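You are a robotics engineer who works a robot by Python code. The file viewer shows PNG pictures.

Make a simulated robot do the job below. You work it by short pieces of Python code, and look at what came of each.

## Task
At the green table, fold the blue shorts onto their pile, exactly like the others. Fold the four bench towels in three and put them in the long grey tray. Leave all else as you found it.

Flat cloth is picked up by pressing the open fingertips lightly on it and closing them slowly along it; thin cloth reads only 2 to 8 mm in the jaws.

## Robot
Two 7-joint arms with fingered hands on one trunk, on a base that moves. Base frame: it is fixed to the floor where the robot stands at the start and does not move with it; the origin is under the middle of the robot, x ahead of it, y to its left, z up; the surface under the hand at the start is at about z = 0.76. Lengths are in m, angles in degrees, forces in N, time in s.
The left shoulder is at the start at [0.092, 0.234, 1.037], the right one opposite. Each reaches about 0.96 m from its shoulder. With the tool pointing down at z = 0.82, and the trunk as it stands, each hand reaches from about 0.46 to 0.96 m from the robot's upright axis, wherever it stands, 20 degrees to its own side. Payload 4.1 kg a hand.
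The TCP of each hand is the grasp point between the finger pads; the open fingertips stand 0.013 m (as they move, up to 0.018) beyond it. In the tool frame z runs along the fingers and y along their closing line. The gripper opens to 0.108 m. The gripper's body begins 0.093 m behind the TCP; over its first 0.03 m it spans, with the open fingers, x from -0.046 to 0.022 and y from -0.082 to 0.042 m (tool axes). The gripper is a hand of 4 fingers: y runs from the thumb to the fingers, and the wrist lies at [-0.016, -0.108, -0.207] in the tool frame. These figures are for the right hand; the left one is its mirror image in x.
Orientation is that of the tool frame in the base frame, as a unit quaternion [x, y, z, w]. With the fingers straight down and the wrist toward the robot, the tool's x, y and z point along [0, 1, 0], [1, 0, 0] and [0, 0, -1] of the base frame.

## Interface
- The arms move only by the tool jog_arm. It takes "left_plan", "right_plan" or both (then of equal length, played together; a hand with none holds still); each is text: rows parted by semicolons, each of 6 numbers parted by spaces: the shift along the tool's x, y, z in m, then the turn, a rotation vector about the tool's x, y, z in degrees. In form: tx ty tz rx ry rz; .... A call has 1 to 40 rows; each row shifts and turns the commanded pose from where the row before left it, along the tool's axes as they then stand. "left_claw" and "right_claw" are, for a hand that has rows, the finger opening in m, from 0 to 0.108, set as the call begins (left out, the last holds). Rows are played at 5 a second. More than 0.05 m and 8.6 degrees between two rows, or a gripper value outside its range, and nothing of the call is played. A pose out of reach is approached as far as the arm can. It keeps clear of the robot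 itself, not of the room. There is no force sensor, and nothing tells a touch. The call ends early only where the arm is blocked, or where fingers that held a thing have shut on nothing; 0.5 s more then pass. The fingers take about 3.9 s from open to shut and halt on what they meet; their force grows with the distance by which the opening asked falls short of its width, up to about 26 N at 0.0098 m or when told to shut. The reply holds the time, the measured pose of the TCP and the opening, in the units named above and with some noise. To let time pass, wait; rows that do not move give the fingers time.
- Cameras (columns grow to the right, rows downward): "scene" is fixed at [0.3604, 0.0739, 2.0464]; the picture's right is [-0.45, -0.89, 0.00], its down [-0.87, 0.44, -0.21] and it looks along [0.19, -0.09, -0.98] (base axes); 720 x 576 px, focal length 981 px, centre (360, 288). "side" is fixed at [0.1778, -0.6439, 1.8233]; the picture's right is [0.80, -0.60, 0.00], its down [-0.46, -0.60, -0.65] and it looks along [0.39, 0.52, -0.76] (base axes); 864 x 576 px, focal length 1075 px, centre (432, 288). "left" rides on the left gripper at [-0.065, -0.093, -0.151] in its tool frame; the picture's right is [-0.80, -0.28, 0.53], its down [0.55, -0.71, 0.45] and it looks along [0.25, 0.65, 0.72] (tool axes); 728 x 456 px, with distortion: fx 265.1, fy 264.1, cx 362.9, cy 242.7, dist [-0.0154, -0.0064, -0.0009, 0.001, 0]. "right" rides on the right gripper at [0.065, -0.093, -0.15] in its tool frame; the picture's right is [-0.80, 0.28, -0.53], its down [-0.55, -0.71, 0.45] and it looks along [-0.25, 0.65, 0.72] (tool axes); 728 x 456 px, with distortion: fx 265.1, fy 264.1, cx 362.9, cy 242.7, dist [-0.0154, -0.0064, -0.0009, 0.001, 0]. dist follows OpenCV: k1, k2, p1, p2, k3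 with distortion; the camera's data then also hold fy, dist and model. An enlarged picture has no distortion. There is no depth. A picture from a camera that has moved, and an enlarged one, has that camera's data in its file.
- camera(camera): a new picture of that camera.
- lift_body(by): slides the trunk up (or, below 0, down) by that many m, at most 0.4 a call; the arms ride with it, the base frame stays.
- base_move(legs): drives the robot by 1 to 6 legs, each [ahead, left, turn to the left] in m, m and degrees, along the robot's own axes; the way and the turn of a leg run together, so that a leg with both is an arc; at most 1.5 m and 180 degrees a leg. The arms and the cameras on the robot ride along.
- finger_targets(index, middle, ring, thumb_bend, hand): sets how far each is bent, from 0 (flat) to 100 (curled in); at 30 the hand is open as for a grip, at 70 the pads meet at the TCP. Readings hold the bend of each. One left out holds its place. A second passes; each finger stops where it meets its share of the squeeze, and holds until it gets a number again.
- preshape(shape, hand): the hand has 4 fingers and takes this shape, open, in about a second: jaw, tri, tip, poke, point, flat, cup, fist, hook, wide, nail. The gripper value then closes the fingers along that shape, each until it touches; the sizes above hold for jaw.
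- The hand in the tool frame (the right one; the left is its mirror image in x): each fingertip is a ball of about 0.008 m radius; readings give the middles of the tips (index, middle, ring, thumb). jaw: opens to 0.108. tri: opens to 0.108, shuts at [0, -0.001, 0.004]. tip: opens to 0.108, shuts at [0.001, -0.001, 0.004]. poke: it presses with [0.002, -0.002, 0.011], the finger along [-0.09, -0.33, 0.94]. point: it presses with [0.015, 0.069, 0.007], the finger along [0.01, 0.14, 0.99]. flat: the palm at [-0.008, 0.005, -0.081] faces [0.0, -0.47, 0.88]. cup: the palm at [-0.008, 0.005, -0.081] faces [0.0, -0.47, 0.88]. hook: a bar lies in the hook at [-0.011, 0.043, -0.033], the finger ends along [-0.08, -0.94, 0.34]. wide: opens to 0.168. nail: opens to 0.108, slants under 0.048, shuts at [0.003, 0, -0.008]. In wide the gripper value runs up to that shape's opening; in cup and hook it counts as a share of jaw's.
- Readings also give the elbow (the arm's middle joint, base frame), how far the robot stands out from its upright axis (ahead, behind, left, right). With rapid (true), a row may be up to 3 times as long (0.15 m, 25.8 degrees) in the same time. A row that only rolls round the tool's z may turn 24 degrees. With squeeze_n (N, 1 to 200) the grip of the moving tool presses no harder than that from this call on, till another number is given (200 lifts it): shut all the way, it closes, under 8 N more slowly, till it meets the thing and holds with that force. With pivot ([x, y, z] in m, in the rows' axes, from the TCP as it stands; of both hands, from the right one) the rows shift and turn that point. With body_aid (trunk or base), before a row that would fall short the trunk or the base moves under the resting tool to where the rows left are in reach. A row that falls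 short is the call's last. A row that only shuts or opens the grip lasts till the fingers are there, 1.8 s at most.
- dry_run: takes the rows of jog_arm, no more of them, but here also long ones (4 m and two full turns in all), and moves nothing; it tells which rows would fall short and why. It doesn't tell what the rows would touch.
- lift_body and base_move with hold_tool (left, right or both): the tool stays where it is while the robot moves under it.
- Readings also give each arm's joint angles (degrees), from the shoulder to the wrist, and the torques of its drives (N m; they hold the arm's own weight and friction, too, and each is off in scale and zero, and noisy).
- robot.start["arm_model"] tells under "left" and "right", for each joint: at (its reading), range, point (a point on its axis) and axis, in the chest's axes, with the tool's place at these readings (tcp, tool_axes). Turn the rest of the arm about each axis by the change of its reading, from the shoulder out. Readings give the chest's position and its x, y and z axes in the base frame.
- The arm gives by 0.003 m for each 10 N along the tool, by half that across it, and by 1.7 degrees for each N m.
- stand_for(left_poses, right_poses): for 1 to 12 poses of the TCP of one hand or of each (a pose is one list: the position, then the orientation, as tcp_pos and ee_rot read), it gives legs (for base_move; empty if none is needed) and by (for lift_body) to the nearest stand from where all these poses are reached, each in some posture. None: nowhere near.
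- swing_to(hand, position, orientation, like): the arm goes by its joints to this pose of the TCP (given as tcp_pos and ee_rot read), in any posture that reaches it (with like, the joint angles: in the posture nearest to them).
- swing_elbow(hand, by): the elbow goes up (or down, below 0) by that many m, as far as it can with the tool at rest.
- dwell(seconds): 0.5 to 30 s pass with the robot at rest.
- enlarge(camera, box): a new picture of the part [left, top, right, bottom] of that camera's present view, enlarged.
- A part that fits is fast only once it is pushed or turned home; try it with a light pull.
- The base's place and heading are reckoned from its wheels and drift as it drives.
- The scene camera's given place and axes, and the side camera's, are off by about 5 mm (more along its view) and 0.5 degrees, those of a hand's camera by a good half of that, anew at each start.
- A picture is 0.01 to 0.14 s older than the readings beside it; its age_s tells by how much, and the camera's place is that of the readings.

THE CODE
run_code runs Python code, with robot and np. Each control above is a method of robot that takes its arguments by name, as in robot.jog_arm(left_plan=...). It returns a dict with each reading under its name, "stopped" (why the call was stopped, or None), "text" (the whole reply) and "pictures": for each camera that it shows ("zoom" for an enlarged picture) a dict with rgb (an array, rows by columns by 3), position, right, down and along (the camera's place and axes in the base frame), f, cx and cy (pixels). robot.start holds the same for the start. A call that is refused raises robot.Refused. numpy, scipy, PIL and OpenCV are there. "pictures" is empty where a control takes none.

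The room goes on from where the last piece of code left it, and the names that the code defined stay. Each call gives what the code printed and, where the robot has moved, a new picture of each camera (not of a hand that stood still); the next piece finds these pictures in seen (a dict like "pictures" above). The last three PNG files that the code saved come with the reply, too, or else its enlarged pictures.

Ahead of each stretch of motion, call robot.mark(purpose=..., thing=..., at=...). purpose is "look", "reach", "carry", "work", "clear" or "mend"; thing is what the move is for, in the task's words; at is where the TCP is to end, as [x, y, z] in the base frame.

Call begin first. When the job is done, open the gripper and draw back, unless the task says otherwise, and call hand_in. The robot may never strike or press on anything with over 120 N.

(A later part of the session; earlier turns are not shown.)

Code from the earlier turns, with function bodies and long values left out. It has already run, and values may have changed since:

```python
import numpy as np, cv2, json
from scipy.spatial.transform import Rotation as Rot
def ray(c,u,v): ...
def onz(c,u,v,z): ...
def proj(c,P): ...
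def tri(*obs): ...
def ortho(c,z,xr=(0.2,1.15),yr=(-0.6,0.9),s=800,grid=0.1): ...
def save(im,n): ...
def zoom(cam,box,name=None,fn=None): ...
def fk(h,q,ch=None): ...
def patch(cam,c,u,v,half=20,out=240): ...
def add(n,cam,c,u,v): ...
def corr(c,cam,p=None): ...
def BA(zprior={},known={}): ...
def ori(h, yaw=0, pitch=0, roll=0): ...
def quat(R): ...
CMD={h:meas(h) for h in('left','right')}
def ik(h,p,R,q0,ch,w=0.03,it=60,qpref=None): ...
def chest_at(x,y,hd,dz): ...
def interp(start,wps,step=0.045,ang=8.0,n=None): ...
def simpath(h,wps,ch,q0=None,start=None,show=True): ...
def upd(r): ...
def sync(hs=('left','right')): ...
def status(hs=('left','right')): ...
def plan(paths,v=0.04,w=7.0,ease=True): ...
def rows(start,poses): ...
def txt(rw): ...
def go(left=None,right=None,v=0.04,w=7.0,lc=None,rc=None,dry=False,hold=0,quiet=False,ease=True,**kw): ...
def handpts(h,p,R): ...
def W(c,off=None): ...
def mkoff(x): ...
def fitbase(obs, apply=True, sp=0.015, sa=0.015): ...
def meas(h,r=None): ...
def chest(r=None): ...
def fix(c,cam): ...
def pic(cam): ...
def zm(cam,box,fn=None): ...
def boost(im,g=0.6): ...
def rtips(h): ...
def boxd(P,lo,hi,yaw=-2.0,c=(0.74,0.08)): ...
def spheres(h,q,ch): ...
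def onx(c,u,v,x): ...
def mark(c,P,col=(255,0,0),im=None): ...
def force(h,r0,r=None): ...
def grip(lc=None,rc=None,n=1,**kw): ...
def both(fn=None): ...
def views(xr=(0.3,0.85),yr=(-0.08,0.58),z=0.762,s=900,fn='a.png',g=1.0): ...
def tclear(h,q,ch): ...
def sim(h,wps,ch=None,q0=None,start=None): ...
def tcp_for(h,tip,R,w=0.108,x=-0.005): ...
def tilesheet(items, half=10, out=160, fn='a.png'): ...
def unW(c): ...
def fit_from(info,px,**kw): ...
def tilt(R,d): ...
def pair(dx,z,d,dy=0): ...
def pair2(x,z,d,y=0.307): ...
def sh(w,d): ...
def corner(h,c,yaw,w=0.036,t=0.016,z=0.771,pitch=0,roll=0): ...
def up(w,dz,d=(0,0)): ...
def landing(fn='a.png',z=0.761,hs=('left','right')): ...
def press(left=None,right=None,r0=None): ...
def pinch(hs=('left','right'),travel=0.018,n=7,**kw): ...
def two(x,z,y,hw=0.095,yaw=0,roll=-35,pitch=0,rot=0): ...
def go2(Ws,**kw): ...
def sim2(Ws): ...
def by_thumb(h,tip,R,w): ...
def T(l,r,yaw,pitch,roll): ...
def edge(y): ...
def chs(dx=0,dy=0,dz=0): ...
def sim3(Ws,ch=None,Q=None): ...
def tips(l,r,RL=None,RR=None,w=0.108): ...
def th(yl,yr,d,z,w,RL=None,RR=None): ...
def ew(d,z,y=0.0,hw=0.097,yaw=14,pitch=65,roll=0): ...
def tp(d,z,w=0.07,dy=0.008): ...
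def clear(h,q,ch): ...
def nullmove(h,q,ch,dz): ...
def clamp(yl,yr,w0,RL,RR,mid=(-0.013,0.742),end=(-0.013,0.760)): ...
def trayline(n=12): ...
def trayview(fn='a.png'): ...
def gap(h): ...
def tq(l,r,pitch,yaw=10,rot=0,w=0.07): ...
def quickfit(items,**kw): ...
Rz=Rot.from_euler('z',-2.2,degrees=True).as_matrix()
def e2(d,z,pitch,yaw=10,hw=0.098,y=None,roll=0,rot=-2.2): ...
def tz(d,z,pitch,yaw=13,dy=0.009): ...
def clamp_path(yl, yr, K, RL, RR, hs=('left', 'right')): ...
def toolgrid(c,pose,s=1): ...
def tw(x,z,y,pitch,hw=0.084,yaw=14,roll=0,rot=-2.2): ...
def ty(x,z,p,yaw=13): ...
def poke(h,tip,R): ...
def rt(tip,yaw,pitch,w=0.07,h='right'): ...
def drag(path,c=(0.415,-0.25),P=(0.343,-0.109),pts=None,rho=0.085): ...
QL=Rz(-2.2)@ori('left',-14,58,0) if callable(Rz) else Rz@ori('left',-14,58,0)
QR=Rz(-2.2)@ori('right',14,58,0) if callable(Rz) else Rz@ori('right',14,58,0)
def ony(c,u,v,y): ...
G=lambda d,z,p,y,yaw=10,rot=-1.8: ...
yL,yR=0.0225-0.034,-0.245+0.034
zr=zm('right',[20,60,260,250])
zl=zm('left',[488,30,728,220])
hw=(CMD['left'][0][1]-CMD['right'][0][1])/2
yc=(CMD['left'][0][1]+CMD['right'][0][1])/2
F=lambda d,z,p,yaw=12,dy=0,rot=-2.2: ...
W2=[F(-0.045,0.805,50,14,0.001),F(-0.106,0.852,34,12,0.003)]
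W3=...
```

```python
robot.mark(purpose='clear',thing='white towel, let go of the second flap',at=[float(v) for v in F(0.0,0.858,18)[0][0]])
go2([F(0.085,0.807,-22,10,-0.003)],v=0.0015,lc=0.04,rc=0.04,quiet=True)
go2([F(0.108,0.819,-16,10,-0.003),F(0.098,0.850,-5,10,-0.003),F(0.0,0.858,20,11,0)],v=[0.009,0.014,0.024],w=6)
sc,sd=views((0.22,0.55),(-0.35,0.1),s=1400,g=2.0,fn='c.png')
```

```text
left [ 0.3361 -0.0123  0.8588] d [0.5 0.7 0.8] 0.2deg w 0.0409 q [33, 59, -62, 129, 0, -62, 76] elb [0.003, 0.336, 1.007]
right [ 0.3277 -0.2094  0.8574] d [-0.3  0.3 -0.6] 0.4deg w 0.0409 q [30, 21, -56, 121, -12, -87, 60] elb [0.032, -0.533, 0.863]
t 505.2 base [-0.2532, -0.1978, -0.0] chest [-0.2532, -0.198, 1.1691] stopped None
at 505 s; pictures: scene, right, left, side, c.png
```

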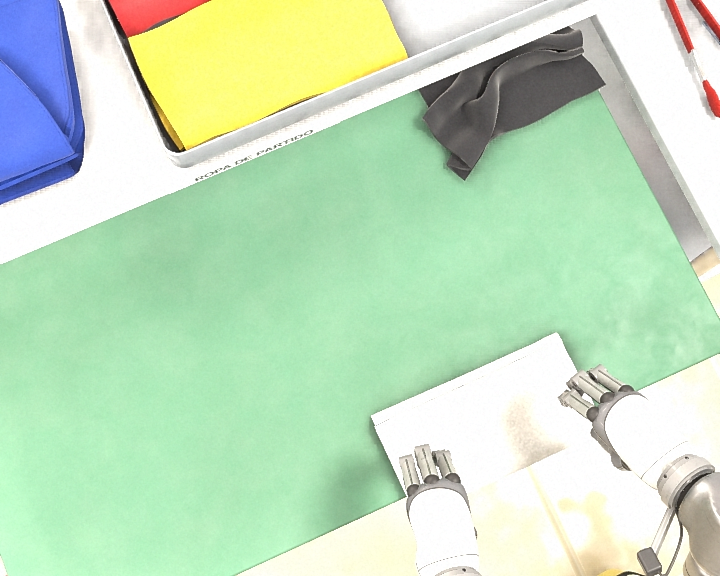

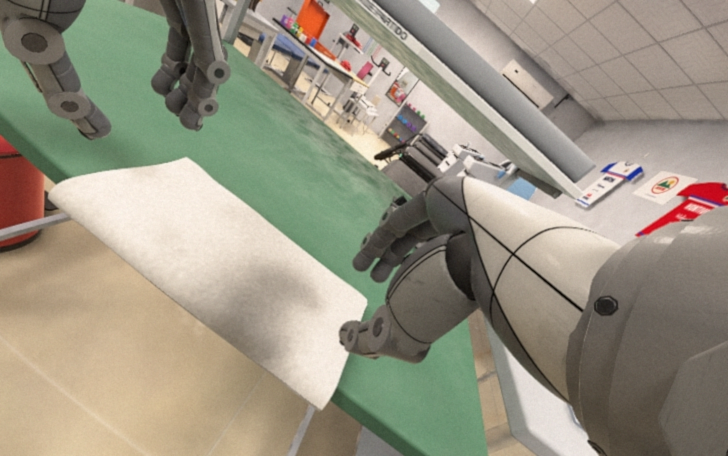

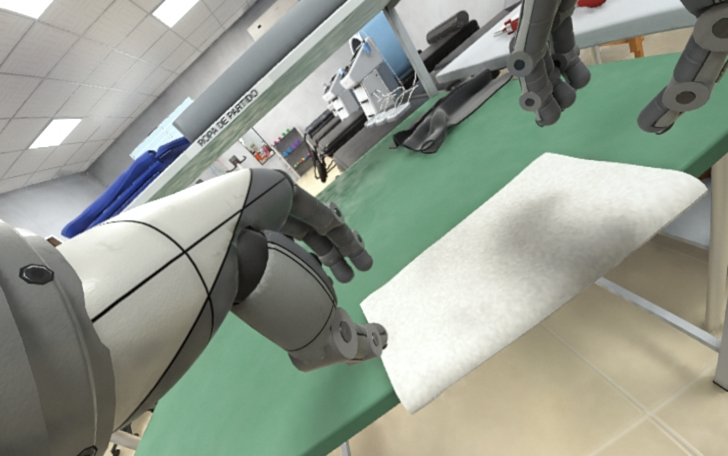

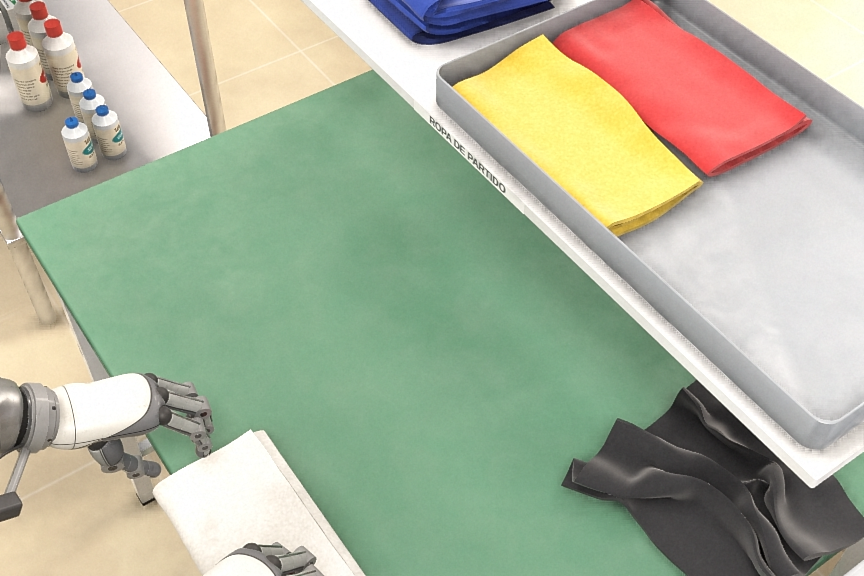

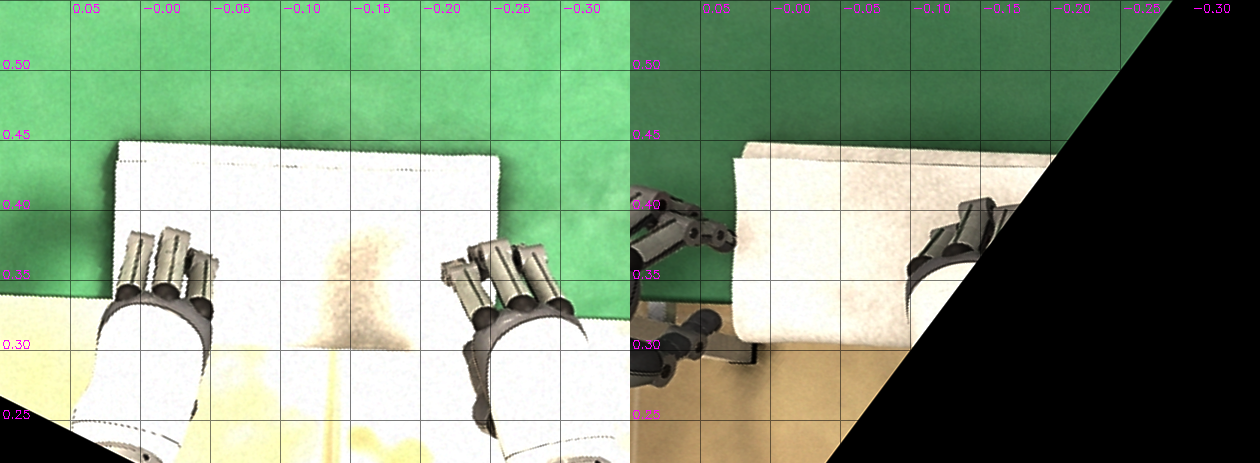

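```python
yc=-0.117; yL,yR=yc+0.087,yc-0.087
PL=Rz@ori('left',-14,59,0); PR=Rz@ori('right',14,59,0)
Wc=[e2(-0.05,0.80,48,yaw=13,hw=0.088),th(yL,yR,-0.060,0.724,0.07,PL,PR),th(yL,yR,-0.036,0.715,0.07,PL,PR),th(yL,yR,-0.012,0.716,0.07,PL,PR),th(yL,yR,-0.012,0.76,0.0,PL,PR)]
Qc=sim3(Wc)
def chrot(bx,by,hd,z):
    c=chest(); R=Rot.from_euler('z',hd,degrees=True).as_matrix()
    return (np.array([bx,by,z]),R@c[1])
hwp=0.083
Wl=[tw(0.33,0.797,yc,55,hwp),tw(0.37,0.87,-0.15,44,hwp),tw(0.45,0.94,-0.23,38,hwp),tw(0.53,1.0,-0.30,36,hwp)]
print('lift'); Ql=sim3(Wl,Q=Qc)
Wt=[tw(1.01,1.235,-0.325,32,hwp),tw(1.045,1.20,-0.328,30,hwp),tw(1.045,1.17,-0.328,27,hwp),tw(1.02,1.145,-0.327,26,hwp),tw(0.985,1.113,-0.326,23,hwp),tw(0.957,1.089,-0.325,20,hwp),tw(0.90,1.108,-0.323,20,hwp)]
for hd in (0,-10):
    print('heading',hd); sim3(Wt,ch=chrot(0.115,-0.18,hd,1.405),Q=Ql)
```

```text
l [ 0.285 -0.029  0.8  ] e0.000 [  4  47 -51 113 -66 -38 103] elb [-0.14  0.3   0.89] wr [0.07 0.05 0.86] shelf (0.365, 12) table (0.176, 18)
l [ 0.293 -0.037  0.762] e0.000 [  5  43 -50  98 -99 -39 135] elb [-0.13  0.28  0.87] wr [0.07 0.04 0.78] shelf (0.426, 12) table (0.144, 18)
l [ 0.317 -0.037  0.753] e0.000 [  8  42 -50  94 -99 -38 137] elb [-0.11  0.28  0.87] wr [0.1  0.04 0.77] shelf (0.419, 12) table (0.12, 18)
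l [ 0.341 -0.037  0.754] e0.000 [ 10  41 -50  91 -99 -37 139] elb [-0.09  0.27  0.87] wr [0.12 0.04 0.77] shelf (0.398, 12) table (0.106, 18)
l [ 0.324 -0.032  0.768] e0.000 [  8  42 -49  95 -97 -37 136] elb [-0.11  0.28  0.88] wr [0.1  0.05 0.78] shelf (0.402, 12) table (0.117, 18)
r [ 0.278 -0.205  0.8  ] e0.000 [ 14  26 -66 108 -62 -60  88] elb [-0.07 -0.57  0.83] wr [ 0.06 -0.26  0.86] shelf (0.358, 12) table (0.176, 18)
r [ 0.287 -0.198  0.762] e0.000 [ 14  25 -67  93 -83 -58 111] elb [-0.06 -0.57  0.83] wr [ 0.06 -0.26  0.78] shelf (0.419, 12) table (0.144, 18)
r [ 0.311 -0.198  0.753] e0.000 [ 17  24 -67  89 -83 -57 114] elb [-0.05 -0.56  0.83] wr [ 0.09 -0.26  0.77] shelf (0.412, 12) table (0.121, 18)
r [ 0.335 -0.198  0.754] e0.000 [ 19  24 -66  86 -82 -56 115] elb [-0.03 -0.55  0.83] wr [ 0.11 -0.26  0.77] shelf (0.391, 12) table (0.107, 18)
r [ 0.317 -0.202  0.768] e0.000 [ 17  25 -66  91 -81 -56 112] elb [-0.04 -0.56  0.83] wr [ 0.09 -0.27  0.78] shelf (0.395, 12) table (0.117, 18)
lift
l [ 0.333 -0.034  0.797] e0.000 [  7  42 -45 101 -84 -31 121] elb [-0.12  0.28  0.87] wr [0.12 0.05 0.83] shelf (0.382, 12) table (0.137, 18)
l [ 0.373 -0.067  0.87 ] e0.000 [ 22  44 -54 115 -35 -45  82] elb [-0.03  0.28  0.91] wr [0.16 0.01 0.94] shelf (0.309, 12) table (0.144, 3)
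l [ 0.453 -0.147  0.94 ] e0.000 [ 44  36 -58 110 -12 -58  73] elb [0.1  0.22 0.96] wr [ 0.25 -0.07  1.04] shelf (0.204, 12) table (0.163, 2)
l [ 0.533 -0.217  1.   ] e0.000 [ 59  27 -58  94   0 -58  69] elb [0.17 0.14 1.01] wr [ 0.34 -0.14  1.1 ] shelf (0.112, 12) table (0.18, 2)
r [ 0.327 -0.2    0.797] e0.000 [ 18  25 -63  98 -71 -54 101] elb [-0.04 -0.56  0.83] wr [ 0.1  -0.26  0.83] shelf (0.375, 12) table (0.138, 18)
r [ 0.367 -0.233  0.87 ] e0.000 [ 25  29 -58 113 -39 -60  76] elb [ 0.01 -0.58  0.86] wr [ 0.15 -0.29  0.94] shelf (0.302, 12) table (0.145, 3)
r [ 0.447 -0.313  0.94 ] e0.000 [ 35  41 -50 115 -12 -59  69] elb [ 0.06 -0.64  0.94] wr [ 0.24 -0.37  1.04] shelf (0.197, 12) table (0.166, 2)
r [ 0.527 -0.383  1.   ] e0.000 [ 45  49 -47 106   6 -50  64] elb [ 0.09 -0.67  1.02] wr [ 0.33 -0.44  1.1 ] shelf (0.104, 12) table (0.182, 2)
heading 0
l [ 1.013 -0.242  1.235] e0.000 [ 72  15 -61  57  12 -40  63] elb [0.57 0.05 1.31] wr [ 0.82 -0.17  1.35] shelf (0.123, 2) table (0.424, 4)
l [ 1.048 -0.245  1.2  ] e0.000 [ 76   7 -64  35  19 -29  59] elb [ 0.56 -0.01  1.32] wr [ 0.86 -0.17  1.33] shelf (0.092, 16) table (0.446, 2)
l [ 1.048 -0.245  1.17 ] e0.000 [ 77   3 -66  27  26 -25  54] elb [ 0.56 -0.04  1.32] wr [ 0.87 -0.18  1.31] shelf (0.073, 16) table (0.432, 2)
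l [ 1.023 -0.244  1.145] e0.000 [ 72   7 -64  40  18 -32  59] elb [0.56 0.   1.29] wr [ 0.85 -0.18  1.28] shelf (0.049, 16) table (0.407, 2)
l [ 0.988 -0.243  1.113] e0.000 [ 67  11 -64  51  15 -39  61] elb [0.55 0.03 1.27] wr [ 0.82 -0.18  1.26] shelf (0.02, 16) table (0.385, 2)
l [ 0.96  -0.242  1.089] e0.000 [ 64  12 -64  58  15 -44  61] elb [0.55 0.05 1.25] wr [ 0.8  -0.18  1.25] shelf (0.0, 15) table (0.372, 2)
l [ 0.903 -0.24   1.108] e0.000 [ 60  18 -63  77  11 -56  64] elb [0.54 0.09 1.23] wr [ 0.74 -0.18  1.27] shelf (0.004, 16) table (0.376, 2)
r [ 1.007 -0.408  1.235] e0.000 [ 58  46 -53  78  24 -35  53] elb [ 0.51 -0.61  1.31] wr [ 0.81 -0.46  1.35] shelf (0.093, 16) table (0.457, 2)
r [ 1.042 -0.411  1.2  ] e0.000 [ 62  41 -57  65  29 -28  48] elb [ 0.53 -0.58  1.31] wr [ 0.85 -0.47  1.33] shelf (0.061, 16) table (0.456, 2)
r [ 1.042 -0.411  1.17 ] e0.000 [ 62  39 -59  62  33 -28  46] elb [ 0.53 -0.57  1.3 ] wr [ 0.86 -0.47  1.31] shelf (0.034, 16) table (0.439, 2)
r [ 1.017 -0.41   1.145] e0.000 [ 58  41 -57  67  27 -30  49] elb [ 0.52 -0.59  1.28] wr [ 0.84 -0.46  1.28] shelf (0.013, 16) table (0.415, 2)
r [ 0.982 -0.409  1.113] e0.000 [ 53  43 -57  74  25 -34  52] elb [ 0.5  -0.61  1.27] wr [ 0.81 -0.46  1.26] shelf (0.007, 16) table (0.392, 2)
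r [ 0.954 -0.408  1.089] e0.000 [ 51  44 -57  79  25 -37  53] elb [ 0.49 -0.62  1.26] wr [ 0.79 -0.46  1.25] shelf (0.0, 15) table (0.378, 2)
r [ 0.897 -0.406  1.108] e0.000 [ 46  50 -55  95  21 -45  58] elb [ 0.46 -0.66  1.26] wr [ 0.73 -0.46  1.27] shelf (0.003, 16) table (0.382, 2)
heading -10
l [ 1.013 -0.242  1.235] e0.000 [ 65  29 -56  72  10 -48  65] elb [0.6  0.08 1.29] wr [ 0.82 -0.17  1.35] shelf (0.123, 2) table (0.421, 4)
l [ 1.048 -0.245  1.2  ] e0.000 [ 67  24 -58  58  13 -40  63] elb [0.6  0.04 1.29] wr [ 0.86 -0.17  1.33] shelf (0.092, 16) table (0.443, 2)
l [ 1.048 -0.245  1.17 ] e0.000 [ 67  23 -59  54  16 -39  61] elb [0.6  0.03 1.29] wr [ 0.87 -0.18  1.31] shelf (0.073, 16) table (0.426, 2)
l [ 1.023 -0.244  1.145] e0.000 [ 63  24 -59  60  12 -42  64] elb [0.59 0.05 1.27] wr [ 0.85 -0.18  1.28] shelf (0.049, 16) table (0.404, 2)
l [ 0.988 -0.243  1.113] e0.000 [ 59  26 -60  68  12 -47  65] elb [0.58 0.07 1.25] wr [ 0.82 -0.18  1.26] shelf (0.02, 16) table (0.383, 2)
l [ 0.96  -0.242  1.089] e0.000 [ 57  27 -60  72  12 -50  65] elb [0.58 0.08 1.24] wr [ 0.8  -0.18  1.25] shelf (0.0, 15) table (0.37, 2)
l [ 0.903 -0.24   1.108] e0.000 [ 53  30 -59  88  10 -61  68] elb [0.56 0.11 1.23] wr [ 0.74 -0.18  1.27] shelf (0.004, 16) table (0.374, 2)
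r [ 1.007 -0.408  1.235] e0.000 [ 68  31 -59  65  28 -30  48] elb [ 0.5  -0.58  1.32] wr [ 0.81 -0.46  1.35] shelf (0.091, 15) table (0.456, 2)
r [ 1.042 -0.411  1.2  ] e0.000 [ 72  25 -65  48  39 -22  41] elb [ 0.52 -0.54  1.33] wr [ 0.85 -0.47  1.33] shelf (0.061, 16) table (0.463, 2)
r [ 1.042 -0.411  1.17 ] e0.000 [ 73  23 -68  44  46 -21  36] elb [ 0.52 -0.52  1.33] wr [ 0.86 -0.47  1.31] shelf (0.034, 16) table (0.449, 2)
r [ 1.017 -0.41   1.145] e0.000 [ 68  26 -65  52  35 -24  43] elb [ 0.51 -0.55  1.3 ] wr [ 0.84 -0.46  1.28] shelf (0.013, 16) table (0.421, 2)
r [ 0.982 -0.409  1.113] e0.000 [ 63  29 -64  61  31 -29  47] elb [ 0.49 -0.57  1.28] wr [ 0.81 -0.46  1.26] shelf (0.007, 16) table (0.396, 2)
r [ 0.954 -0.408  1.089] e0.000 [ 60  31 -64  67  29 -33  48] elb [ 0.47 -0.59  1.27] wr [ 0.79 -0.46  1.25] shelf (0.0, 15) table (0.382, 2)
r [ 0.897 -0.406  1.108] e0.000 [ 55  38 -62  85  24 -42  54] elb [ 0.44 -0.64  1.26] wr [ 0.73 -0.46  1.27] shelf (0.003, 16) table (0.385, 2)
at 505 s; pictures: none, as the robot has not moved
```

```python
def clear_all(h,q,ch,k=4):
    P,r=spheres(h,q,ch)
    Rz_=Rot.from_euler('z',2.2,degrees=True).as_matrix(); c=np.array([0.7375,-0.184,0]); L=(P-c)@Rz_.T
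    B=[([-0.008,-0.30,1.028],[0.36,0.69,1.055]),([0,-0.28,1.05],[0.005,0.28,1.095]),([0.338,-0.28,1.05],[0.343,0.28,1.095]),([0,-0.28,1.05],[0.343,-0.275,1.095]),([0,0.275,1.05],[0.343,0.28,1.095])]
    nm=['floor','near','far','right','left']
    D=np.array([boxd(L,a,b)-r for a,b in B]); idx=np.dstack(np.unravel_index(np.argsort(D.ravel()),D.shape))[0][:k]
    return [(nm[i],int(j),round(float(D[i,j]),3)) for i,j in idx]
ch=chrot(0.115,-0.18,-5,1.405); q=Ql['right'].copy()
for w in Wt:
    for _ in range(10): q,e=ik('right',w[1][0],w[1][1],q,ch)
    print(w[1][0].round(3),clear_all('right',q,ch,5))
```

```text
[ 1.007 -0.408  1.235] [('right', 16, 0.093), ('right', 15, 0.101), ('floor', 15, 0.133), ('floor', 16, 0.133), ('far', 16, 0.133)]
[ 1.042 -0.411  1.2  ] [('right', 16, 0.061), ('right', 15, 0.072), ('far', 16, 0.086), ('far', 15, 0.092), ('floor', 15, 0.1)]
[ 1.042 -0.411  1.17 ] [('right', 16, 0.034), ('right', 15, 0.051), ('far', 16, 0.072), ('floor', 15, 0.073), ('floor', 16, 0.073)]
[ 1.017 -0.41   1.145] [('right', 16, 0.013), ('right', 15, 0.039), ('floor', 15, 0.049), ('floor', 16, 0.049), ('far', 11, 0.076)]
[ 0.982 -0.409  1.113] [('right', 16, 0.007), ('floor', 15, 0.02), ('floor', 16, 0.02), ('right', 15, 0.036), ('far', 12, 0.038)]
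[ 0.954 -0.408  1.089] [('floor', 15, 0.0), ('floor', 16, 0.0), ('right', 16, 0.006), ('far', 12, 0.018), ('right', 12, 0.022)]
[ 0.897 -0.406  1.108] [('right', 16, 0.003), ('floor', 15, 0.018), ('floor', 16, 0.018), ('right', 15, 0.032), ('right', 12, 0.033)]
at 505 s; pictures: none, as the robot has not moved
```

```python
robot.mark(purpose='reach',thing='folded white towel',at=[float(v) for v in Wc[3][0][0]])
r=upd(robot.swing_elbow(hand='right',by=0.04))
go2(Wc[:4],v=[0.024,0.018,0.012,0.01],w=6,lc=0.07,rc=0.07)
zr=zm('right',[20,60,260,250]); zl=zm('left',[488,40,728,230])
save(zr['rgb'],'a.png'); save(zl['rgb'],'b.png')
```

```text
left [ 0.3411 -0.0364  0.7552] d [-0.   0.9  0.8] 0.3deg w 0.0701 q [11, 42, -52, 91, -98, -39, 139] elb [-0.095, 0.275, 0.879]
right [ 0.3337 -0.1981  0.754 ] d [-1.3 -0.1 -0.4] 0.3deg w 0.0693 q [26, 27, -76, 87, -75, -64, 117] elb [-0.003, -0.57, 0.856]
t 509.1 base [-0.2532, -0.1978, -0.0] chest [-0.2543, -0.1983, 1.1694] stopped None
at 509 s; pictures: scene, right, left, side, a.png, b.png
```

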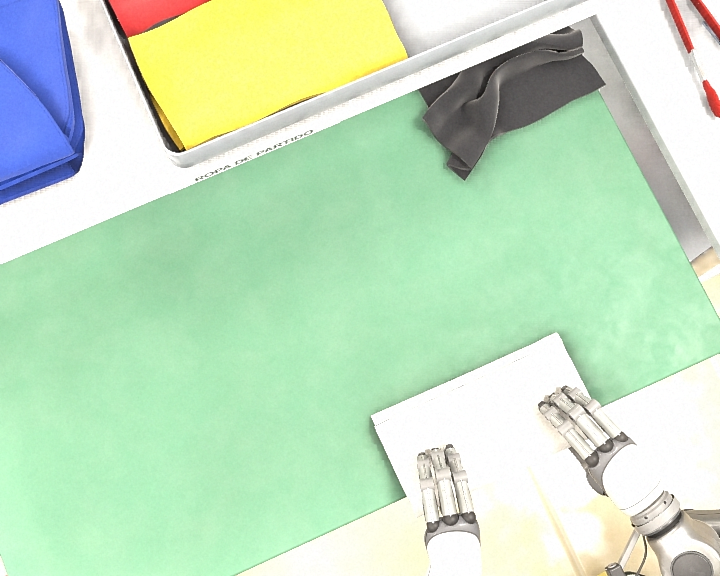

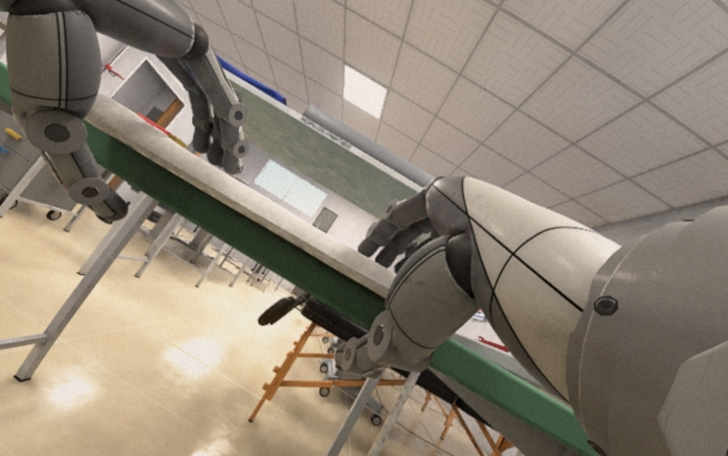

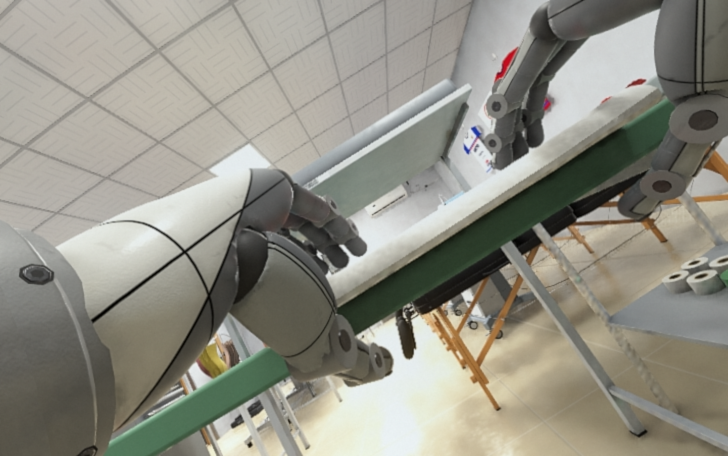

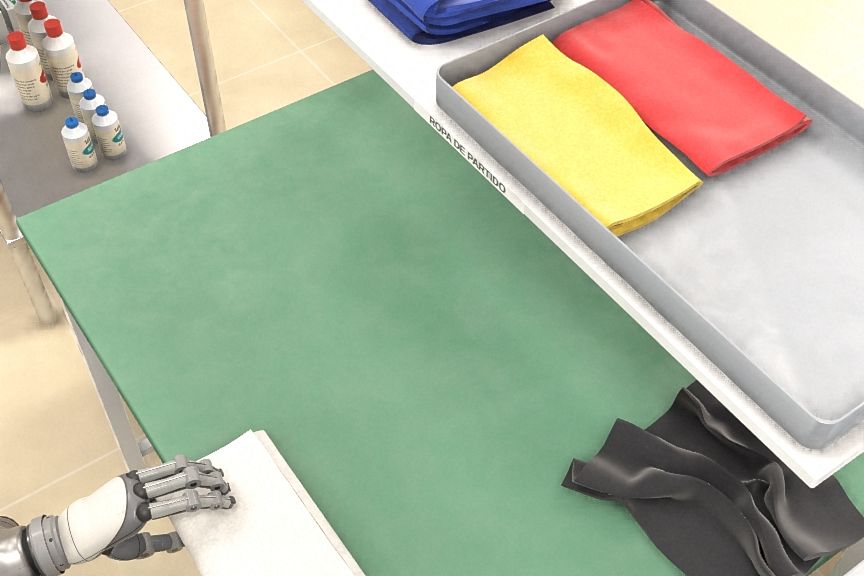

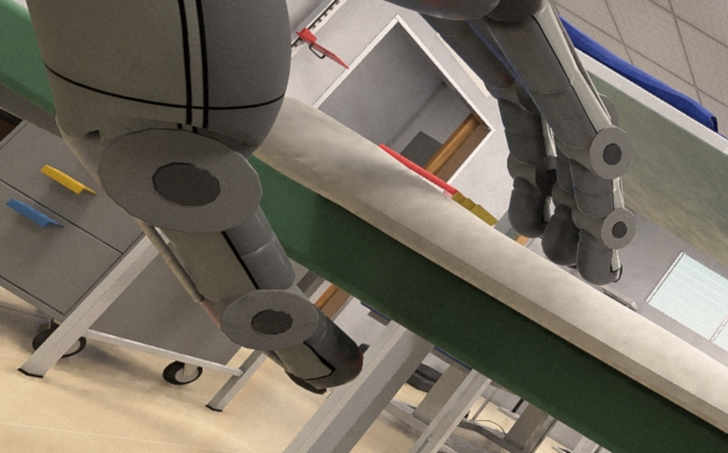

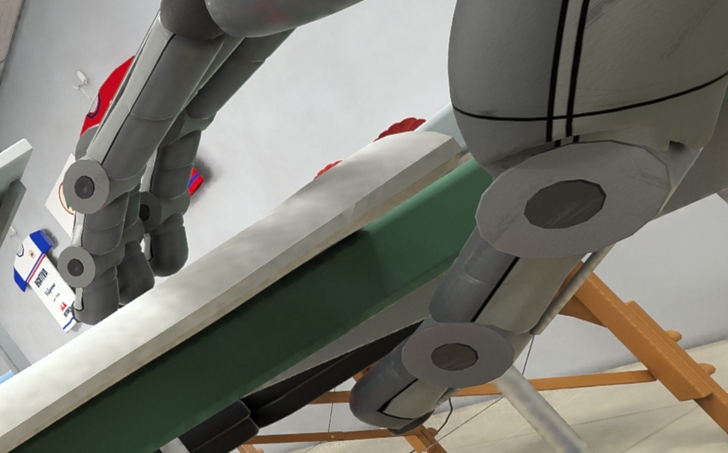

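```python
clamp_path(yL,yR,[(0.07,-0.012,0.716),(0.05,-0.012,0.730),(0.025,-0.012,0.748),(0,-0.011,0.761)],PL,PR)
zr=zm('right',[20,60,260,250]); zl=zm('left',[488,40,728,230])
save(zr['rgb'],'a.png'); save(zl['rgb'],'b.png')
sc,sd=views((0.22,0.55),(-0.35,0.1),s=1400,g=2.0,fn='c.png')
```

```text
left w 0.0006 [68.0, 68.0, 71.0, 68.0] d [ 0.1 -0.3  3.1] [[-0.004, 0.008, 0.004], [0.009, 0.009, 0.006], [0.028, 0.003, 0.0], [-0.001, -0.011, 0.003]] None 512.3
right w 0.0 [66.0, 68.0, 71.0, 68.0] d [-1.   0.3  3. ] [[0.01, 0.007, 0.006], [-0.008, 0.008, 0.006], [-0.027, 0.005, 0.0], [0.0, -0.012, 0.004]] None 512.3
at 513 s; pictures: scene, right, left, side, a.png, b.png, c.png
```

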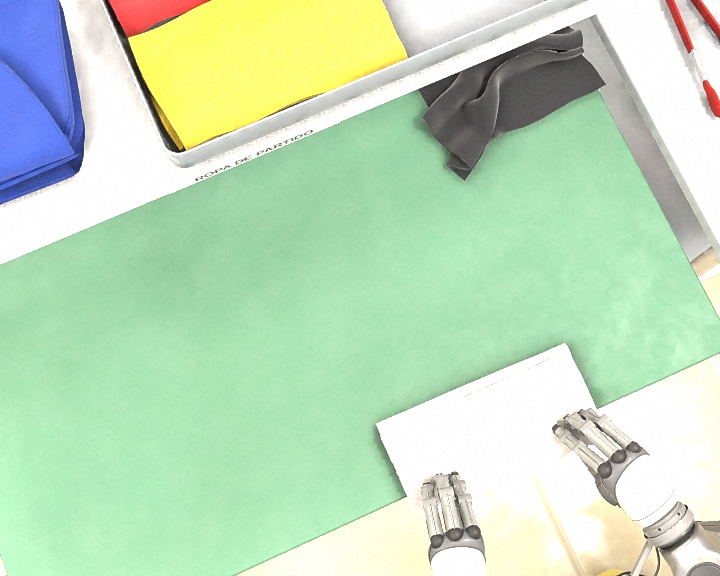

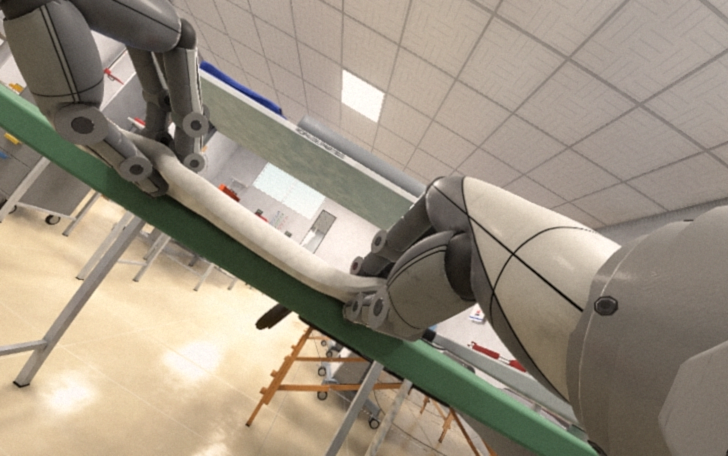

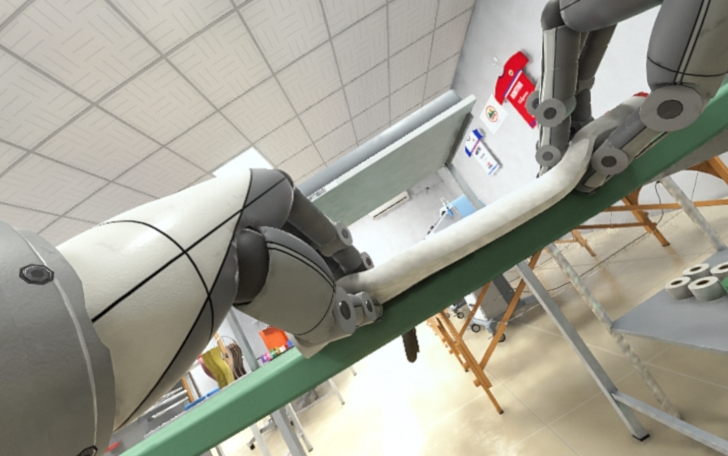

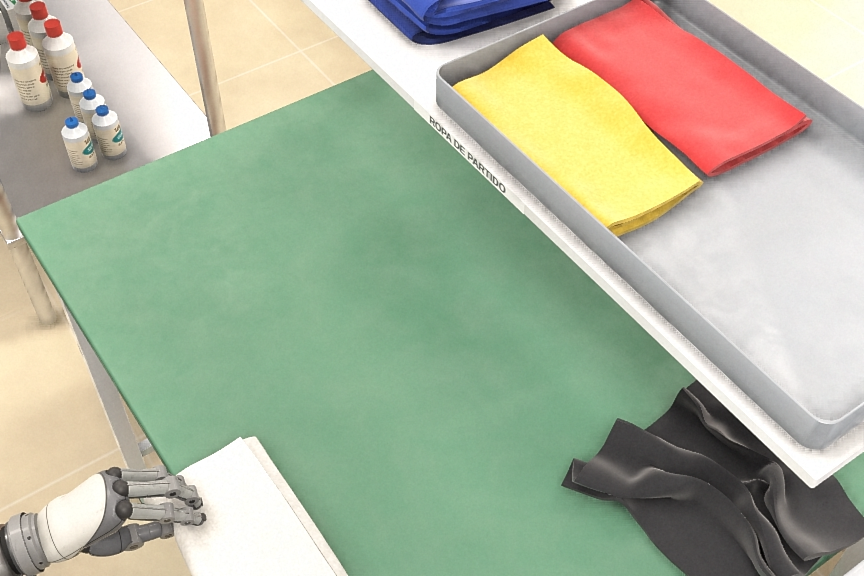

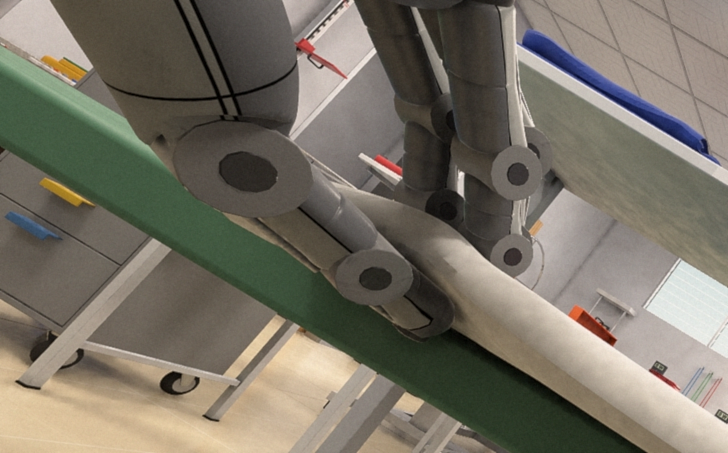

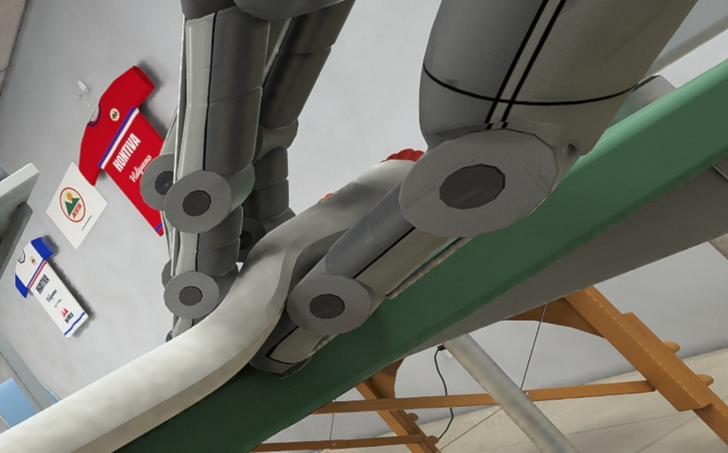

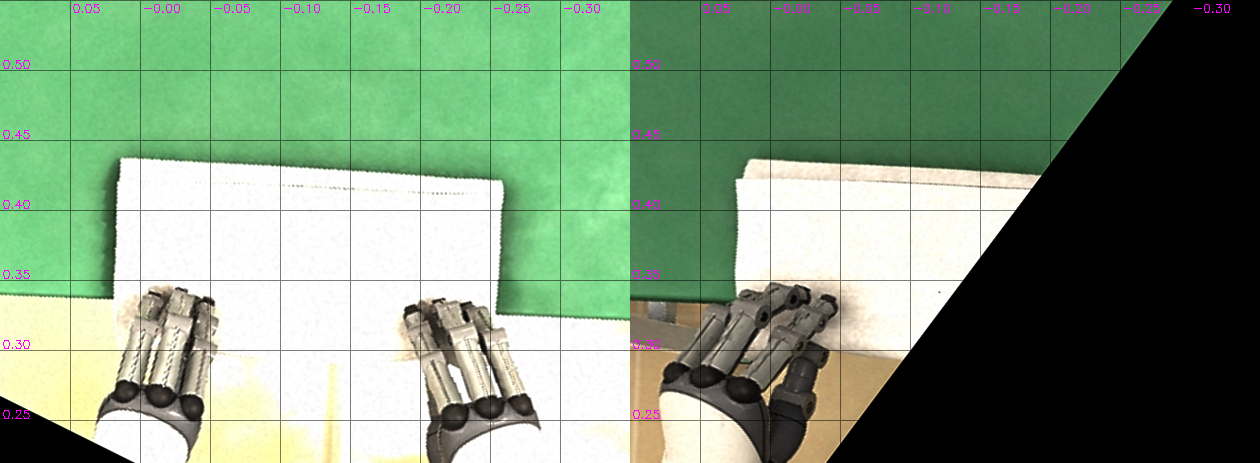

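```python
hwp=(CMD['left'][0][1]-CMD['right'][0][1])/2; print(hwp)
Wl=[tw(0.328,0.797,yc,55,hwp),tw(0.37,0.875,-0.14,44,hwp),tw(0.45,0.95,-0.23,38,hwp,rot=-1.5),tw(0.53,1.005,-0.32,36,hwp,rot=-1.0)]
Ql=sim3(Wl)
robot.mark(purpose='carry',thing='folded white towel to the long grey tray',at=[0.96,-0.245,1.089])
go2(Wl,v=[0.012,0.022,0.028,0.028],w=6)
zr=zm('right',[60,100,460,400]); zl=zm('left',[280,90,680,390])
save(zr['rgb'],'a.png'); save(zl['rgb'],'b.png')
```

```text
0.08468642581847378
l [ 0.331 -0.032  0.797] e0.000 [  8  43 -47 101 -83 -33 122] elb [-0.11  0.29  0.88] wr [0.11 0.05 0.83] shelf (0.384, 12) table (0.141, 18)
l [ 0.373 -0.055  0.875] e0.000 [ 23  47 -55 115 -35 -45  85] elb [-0.03  0.3   0.92] wr [0.16 0.02 0.95] shelf (0.308, 12) table (0.146, 3)
l [ 0.452 -0.145  0.95 ] e0.000 [ 45  38 -60 111 -11 -59  74] elb [0.1  0.22 0.97] wr [ 0.25 -0.07  1.05] shelf (0.204, 12) table (0.166, 2)
l [ 0.531 -0.235  1.005] e0.000 [ 61  25 -60  92  -1 -60  71] elb [0.18 0.12 1.02] wr [ 0.33 -0.17  1.11] shelf (0.113, 12) table (0.188, 2)
r [ 0.325 -0.202  0.797] e0.000 [ 26  29 -75  98 -66 -64 106] elb [ 0.01 -0.58  0.86] wr [ 0.1  -0.26  0.83] shelf (0.377, 12) table (0.142, 18)
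r [ 0.367 -0.225  0.875] e0.000 [ 34  34 -68 113 -37 -67  86] elb [ 0.05 -0.6   0.91] wr [ 0.15 -0.29  0.95] shelf (0.301, 12) table (0.147, 3)
r [ 0.448 -0.315  0.95 ] e0.000 [ 43  48 -60 115 -12 -58  81] elb [ 0.08 -0.67  1.  ] wr [ 0.24 -0.38  1.05] shelf (0.193, 12) table (0.165, 2)
r [ 0.529 -0.405  1.005] e0.000 [ 51  58 -58 105   6 -43  76] elb [ 0.09 -0.7   1.08] wr [ 0.33 -0.47  1.11] shelf (0.101, 12) table (0.184, 2)
left [ 0.5313 -0.2372  1.0055] d [-0.2 -1.9  0.5] 0.3deg w 0.0 q [61, 26, -61, 94, 0, -61, 72] elb [0.173, 0.121, 1.027]
right [ 0.5279 -0.4055  1.0044] d [-0.6 -0.8 -0.6] 0.5deg w 0.0 q [51, 59, -57, 106, 6, -43, 76] elb [0.076, -0.713, 1.076]
t 517.0 base [-0.2532, -0.1977, -0.0] chest [-0.252, -0.2004, 1.1693] stopped None
at 517 s; pictures: scene, right, left, side, a.png, b.png
```

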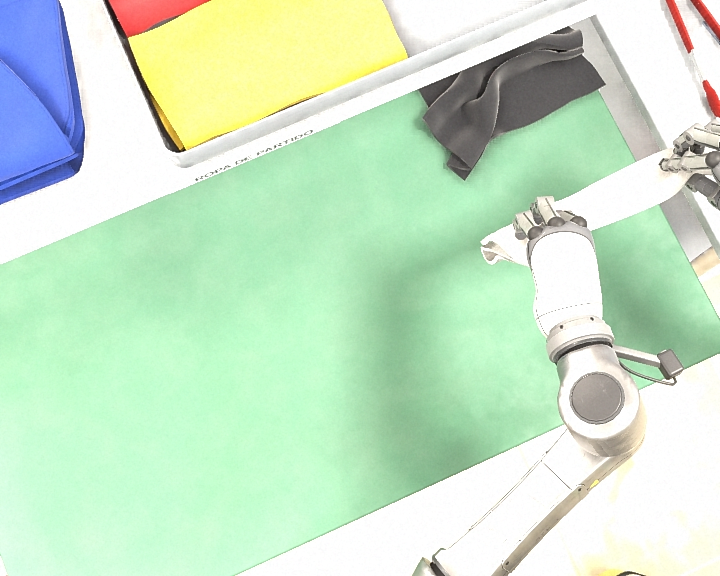

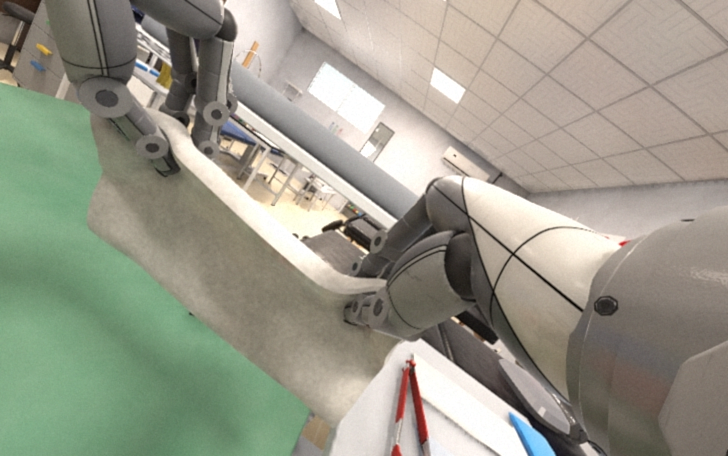

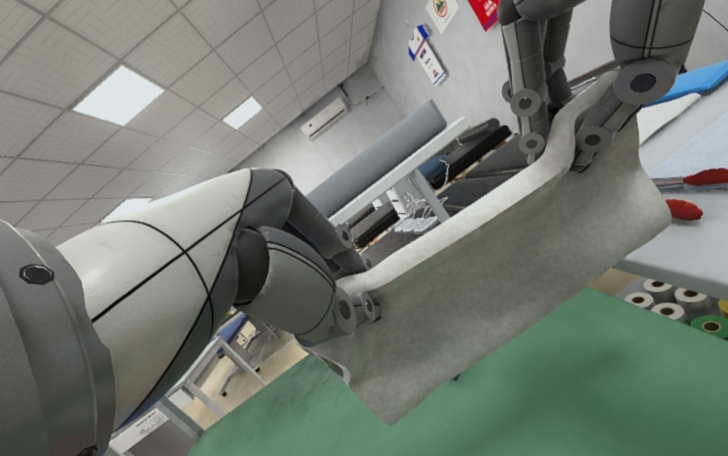

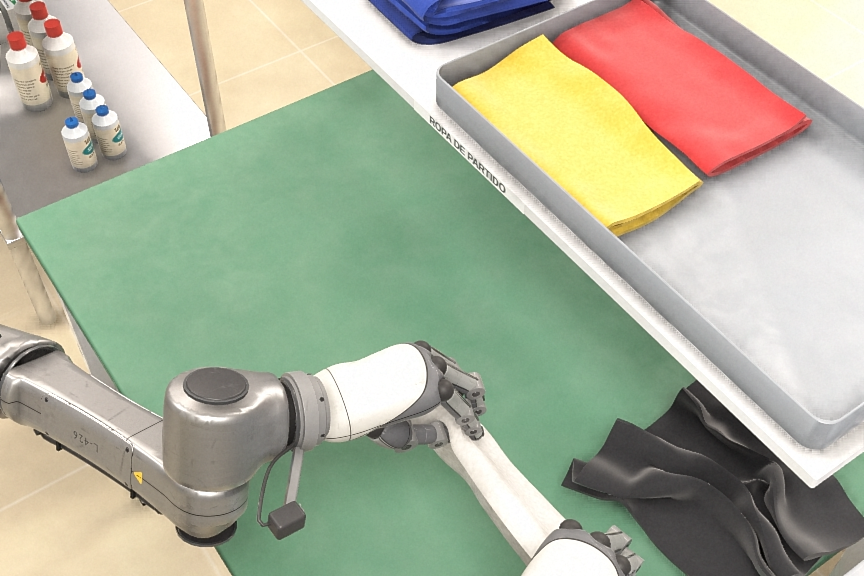

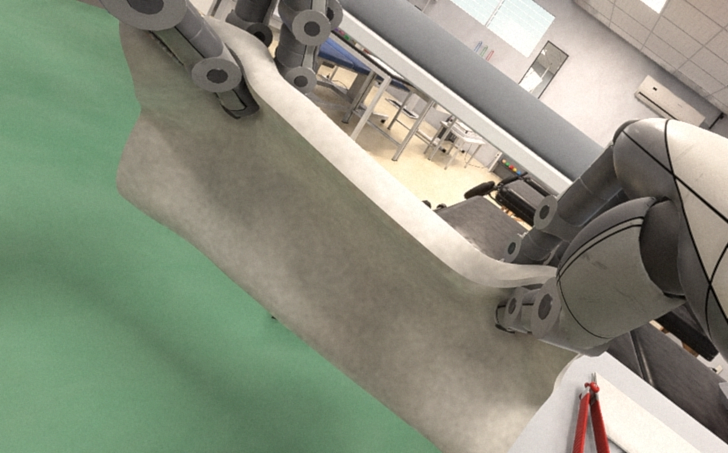

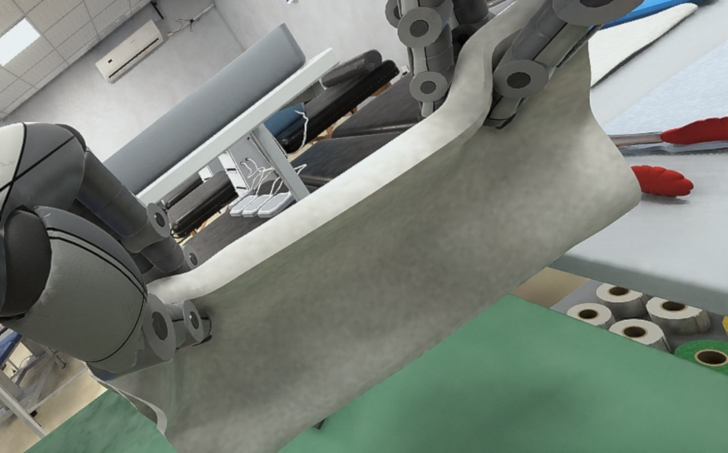

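```python
zs=zm('scene',[455,200,575,296]); save(boost(zs['rgb'],2.0),'a.png')
zd=zm('side',[400,390,580,510]); save(boost(zd['rgb'],1.3),'b.png')
zl=zm('left',[280,300,460,440]); save(zl['rgb'],'c.png')
cl=pic('left');cr=pic('right')
print(tri((cl,390,425),(cr,88,224)),tri((cl,671,220),(cr,335,425)))
```

```text
(array([ 0.538 , -0.1893,  0.9046]), [0.001, 0.001]) (array([ 0.5198, -0.4519,  0.9083]), [0.0008, 0.0008])
at 518 s; pictures: a.png, b.png, c.png
```

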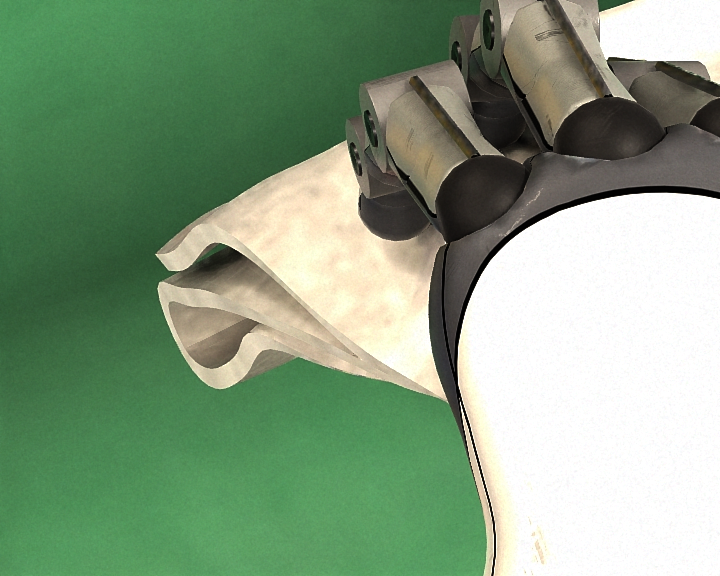

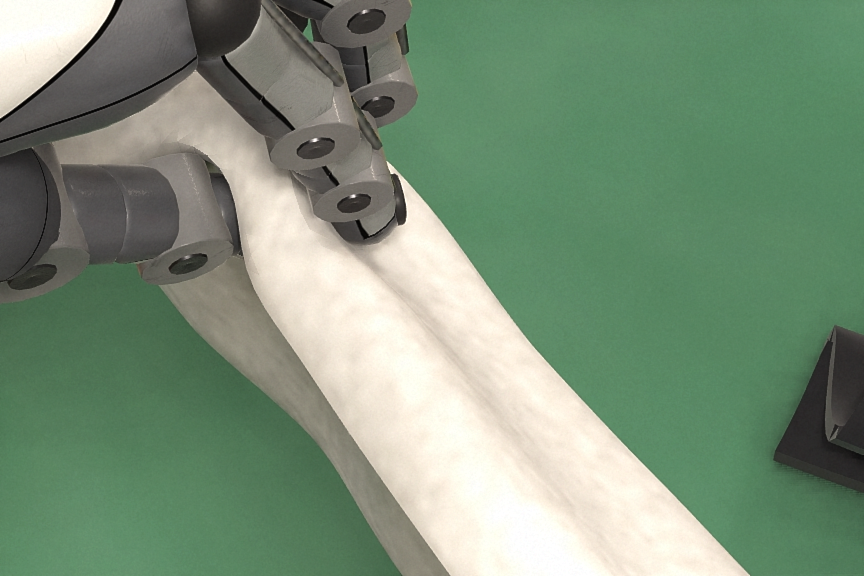

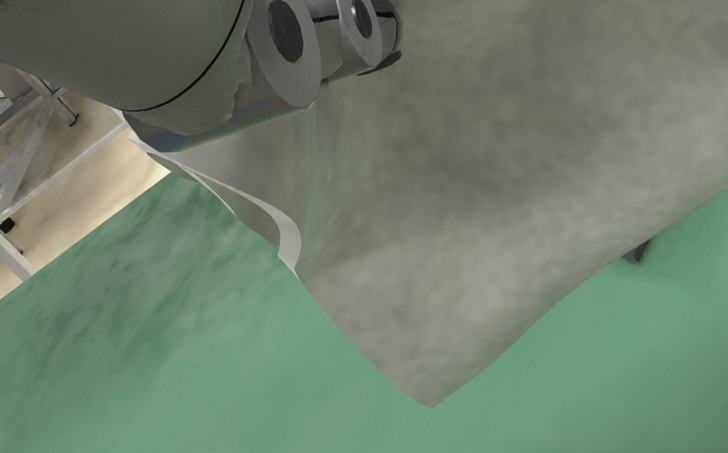

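```python
r=upd(robot.lift_body(by=0.235)); sync(); status()
r=upd(robot.base_move(legs=[[0.358,0.015,0]])); sync(); status(); print(r['text'][:300])
trayview('a.png')
```

```text
left [ 0.5319 -0.2376  1.2393] d [0. 0. 0.] 0.0deg w 0.0 q [61, 26, -61, 94, 0, -62, 72] elb [0.173, 0.121, 1.261]
right [ 0.5287 -0.4056  1.2387] d [0. 0. 0.] 0.0deg w 0.0 q [50, 59, -57, 107, 6, -43, 75] elb [0.075, -0.713, 1.309]
t 521.0 base [-0.2532, -0.1977, -0.0] chest [-0.2504, -0.2007, 1.4034] stopped None
left [ 0.8967 -0.2164  1.2403] d [0. 0. 0.] 0.0deg w 0.0 q [61, 27, -61, 95, 0, -61, 72] elb [0.538, 0.14, 1.261]
right [ 0.8939 -0.3845  1.2398] d [0. 0. 0.] 0.0deg w 0.0 q [51, 59, -57, 107, 6, -44, 75] elb [0.442, -0.696, 1.31]
t 524.6 base [0.1058, -0.1826, 0.2] chest [0.1148, -0.1836, 1.4034] stopped None
clock: 524.6
left_tcp_pos: [0.8885, -0.226, 1.2403]
left_ee_rot: [0.758, 0.575, 0.184, 0.246]
left_grip_width: 0.0
left_shape: jaw
left_bend: [67.0, 68.0, 72.0, 69.0]
left_fingertips: [[-0.0089, 0.0068, 0.0063], [0.0081, 0.0087, 0.0056], [0.0281, -0.001, -0.002], [-0.0007, -0.0094, 0.0031]]
left_joi
at 525 s; pictures: scene, right, left, side, a.png
```

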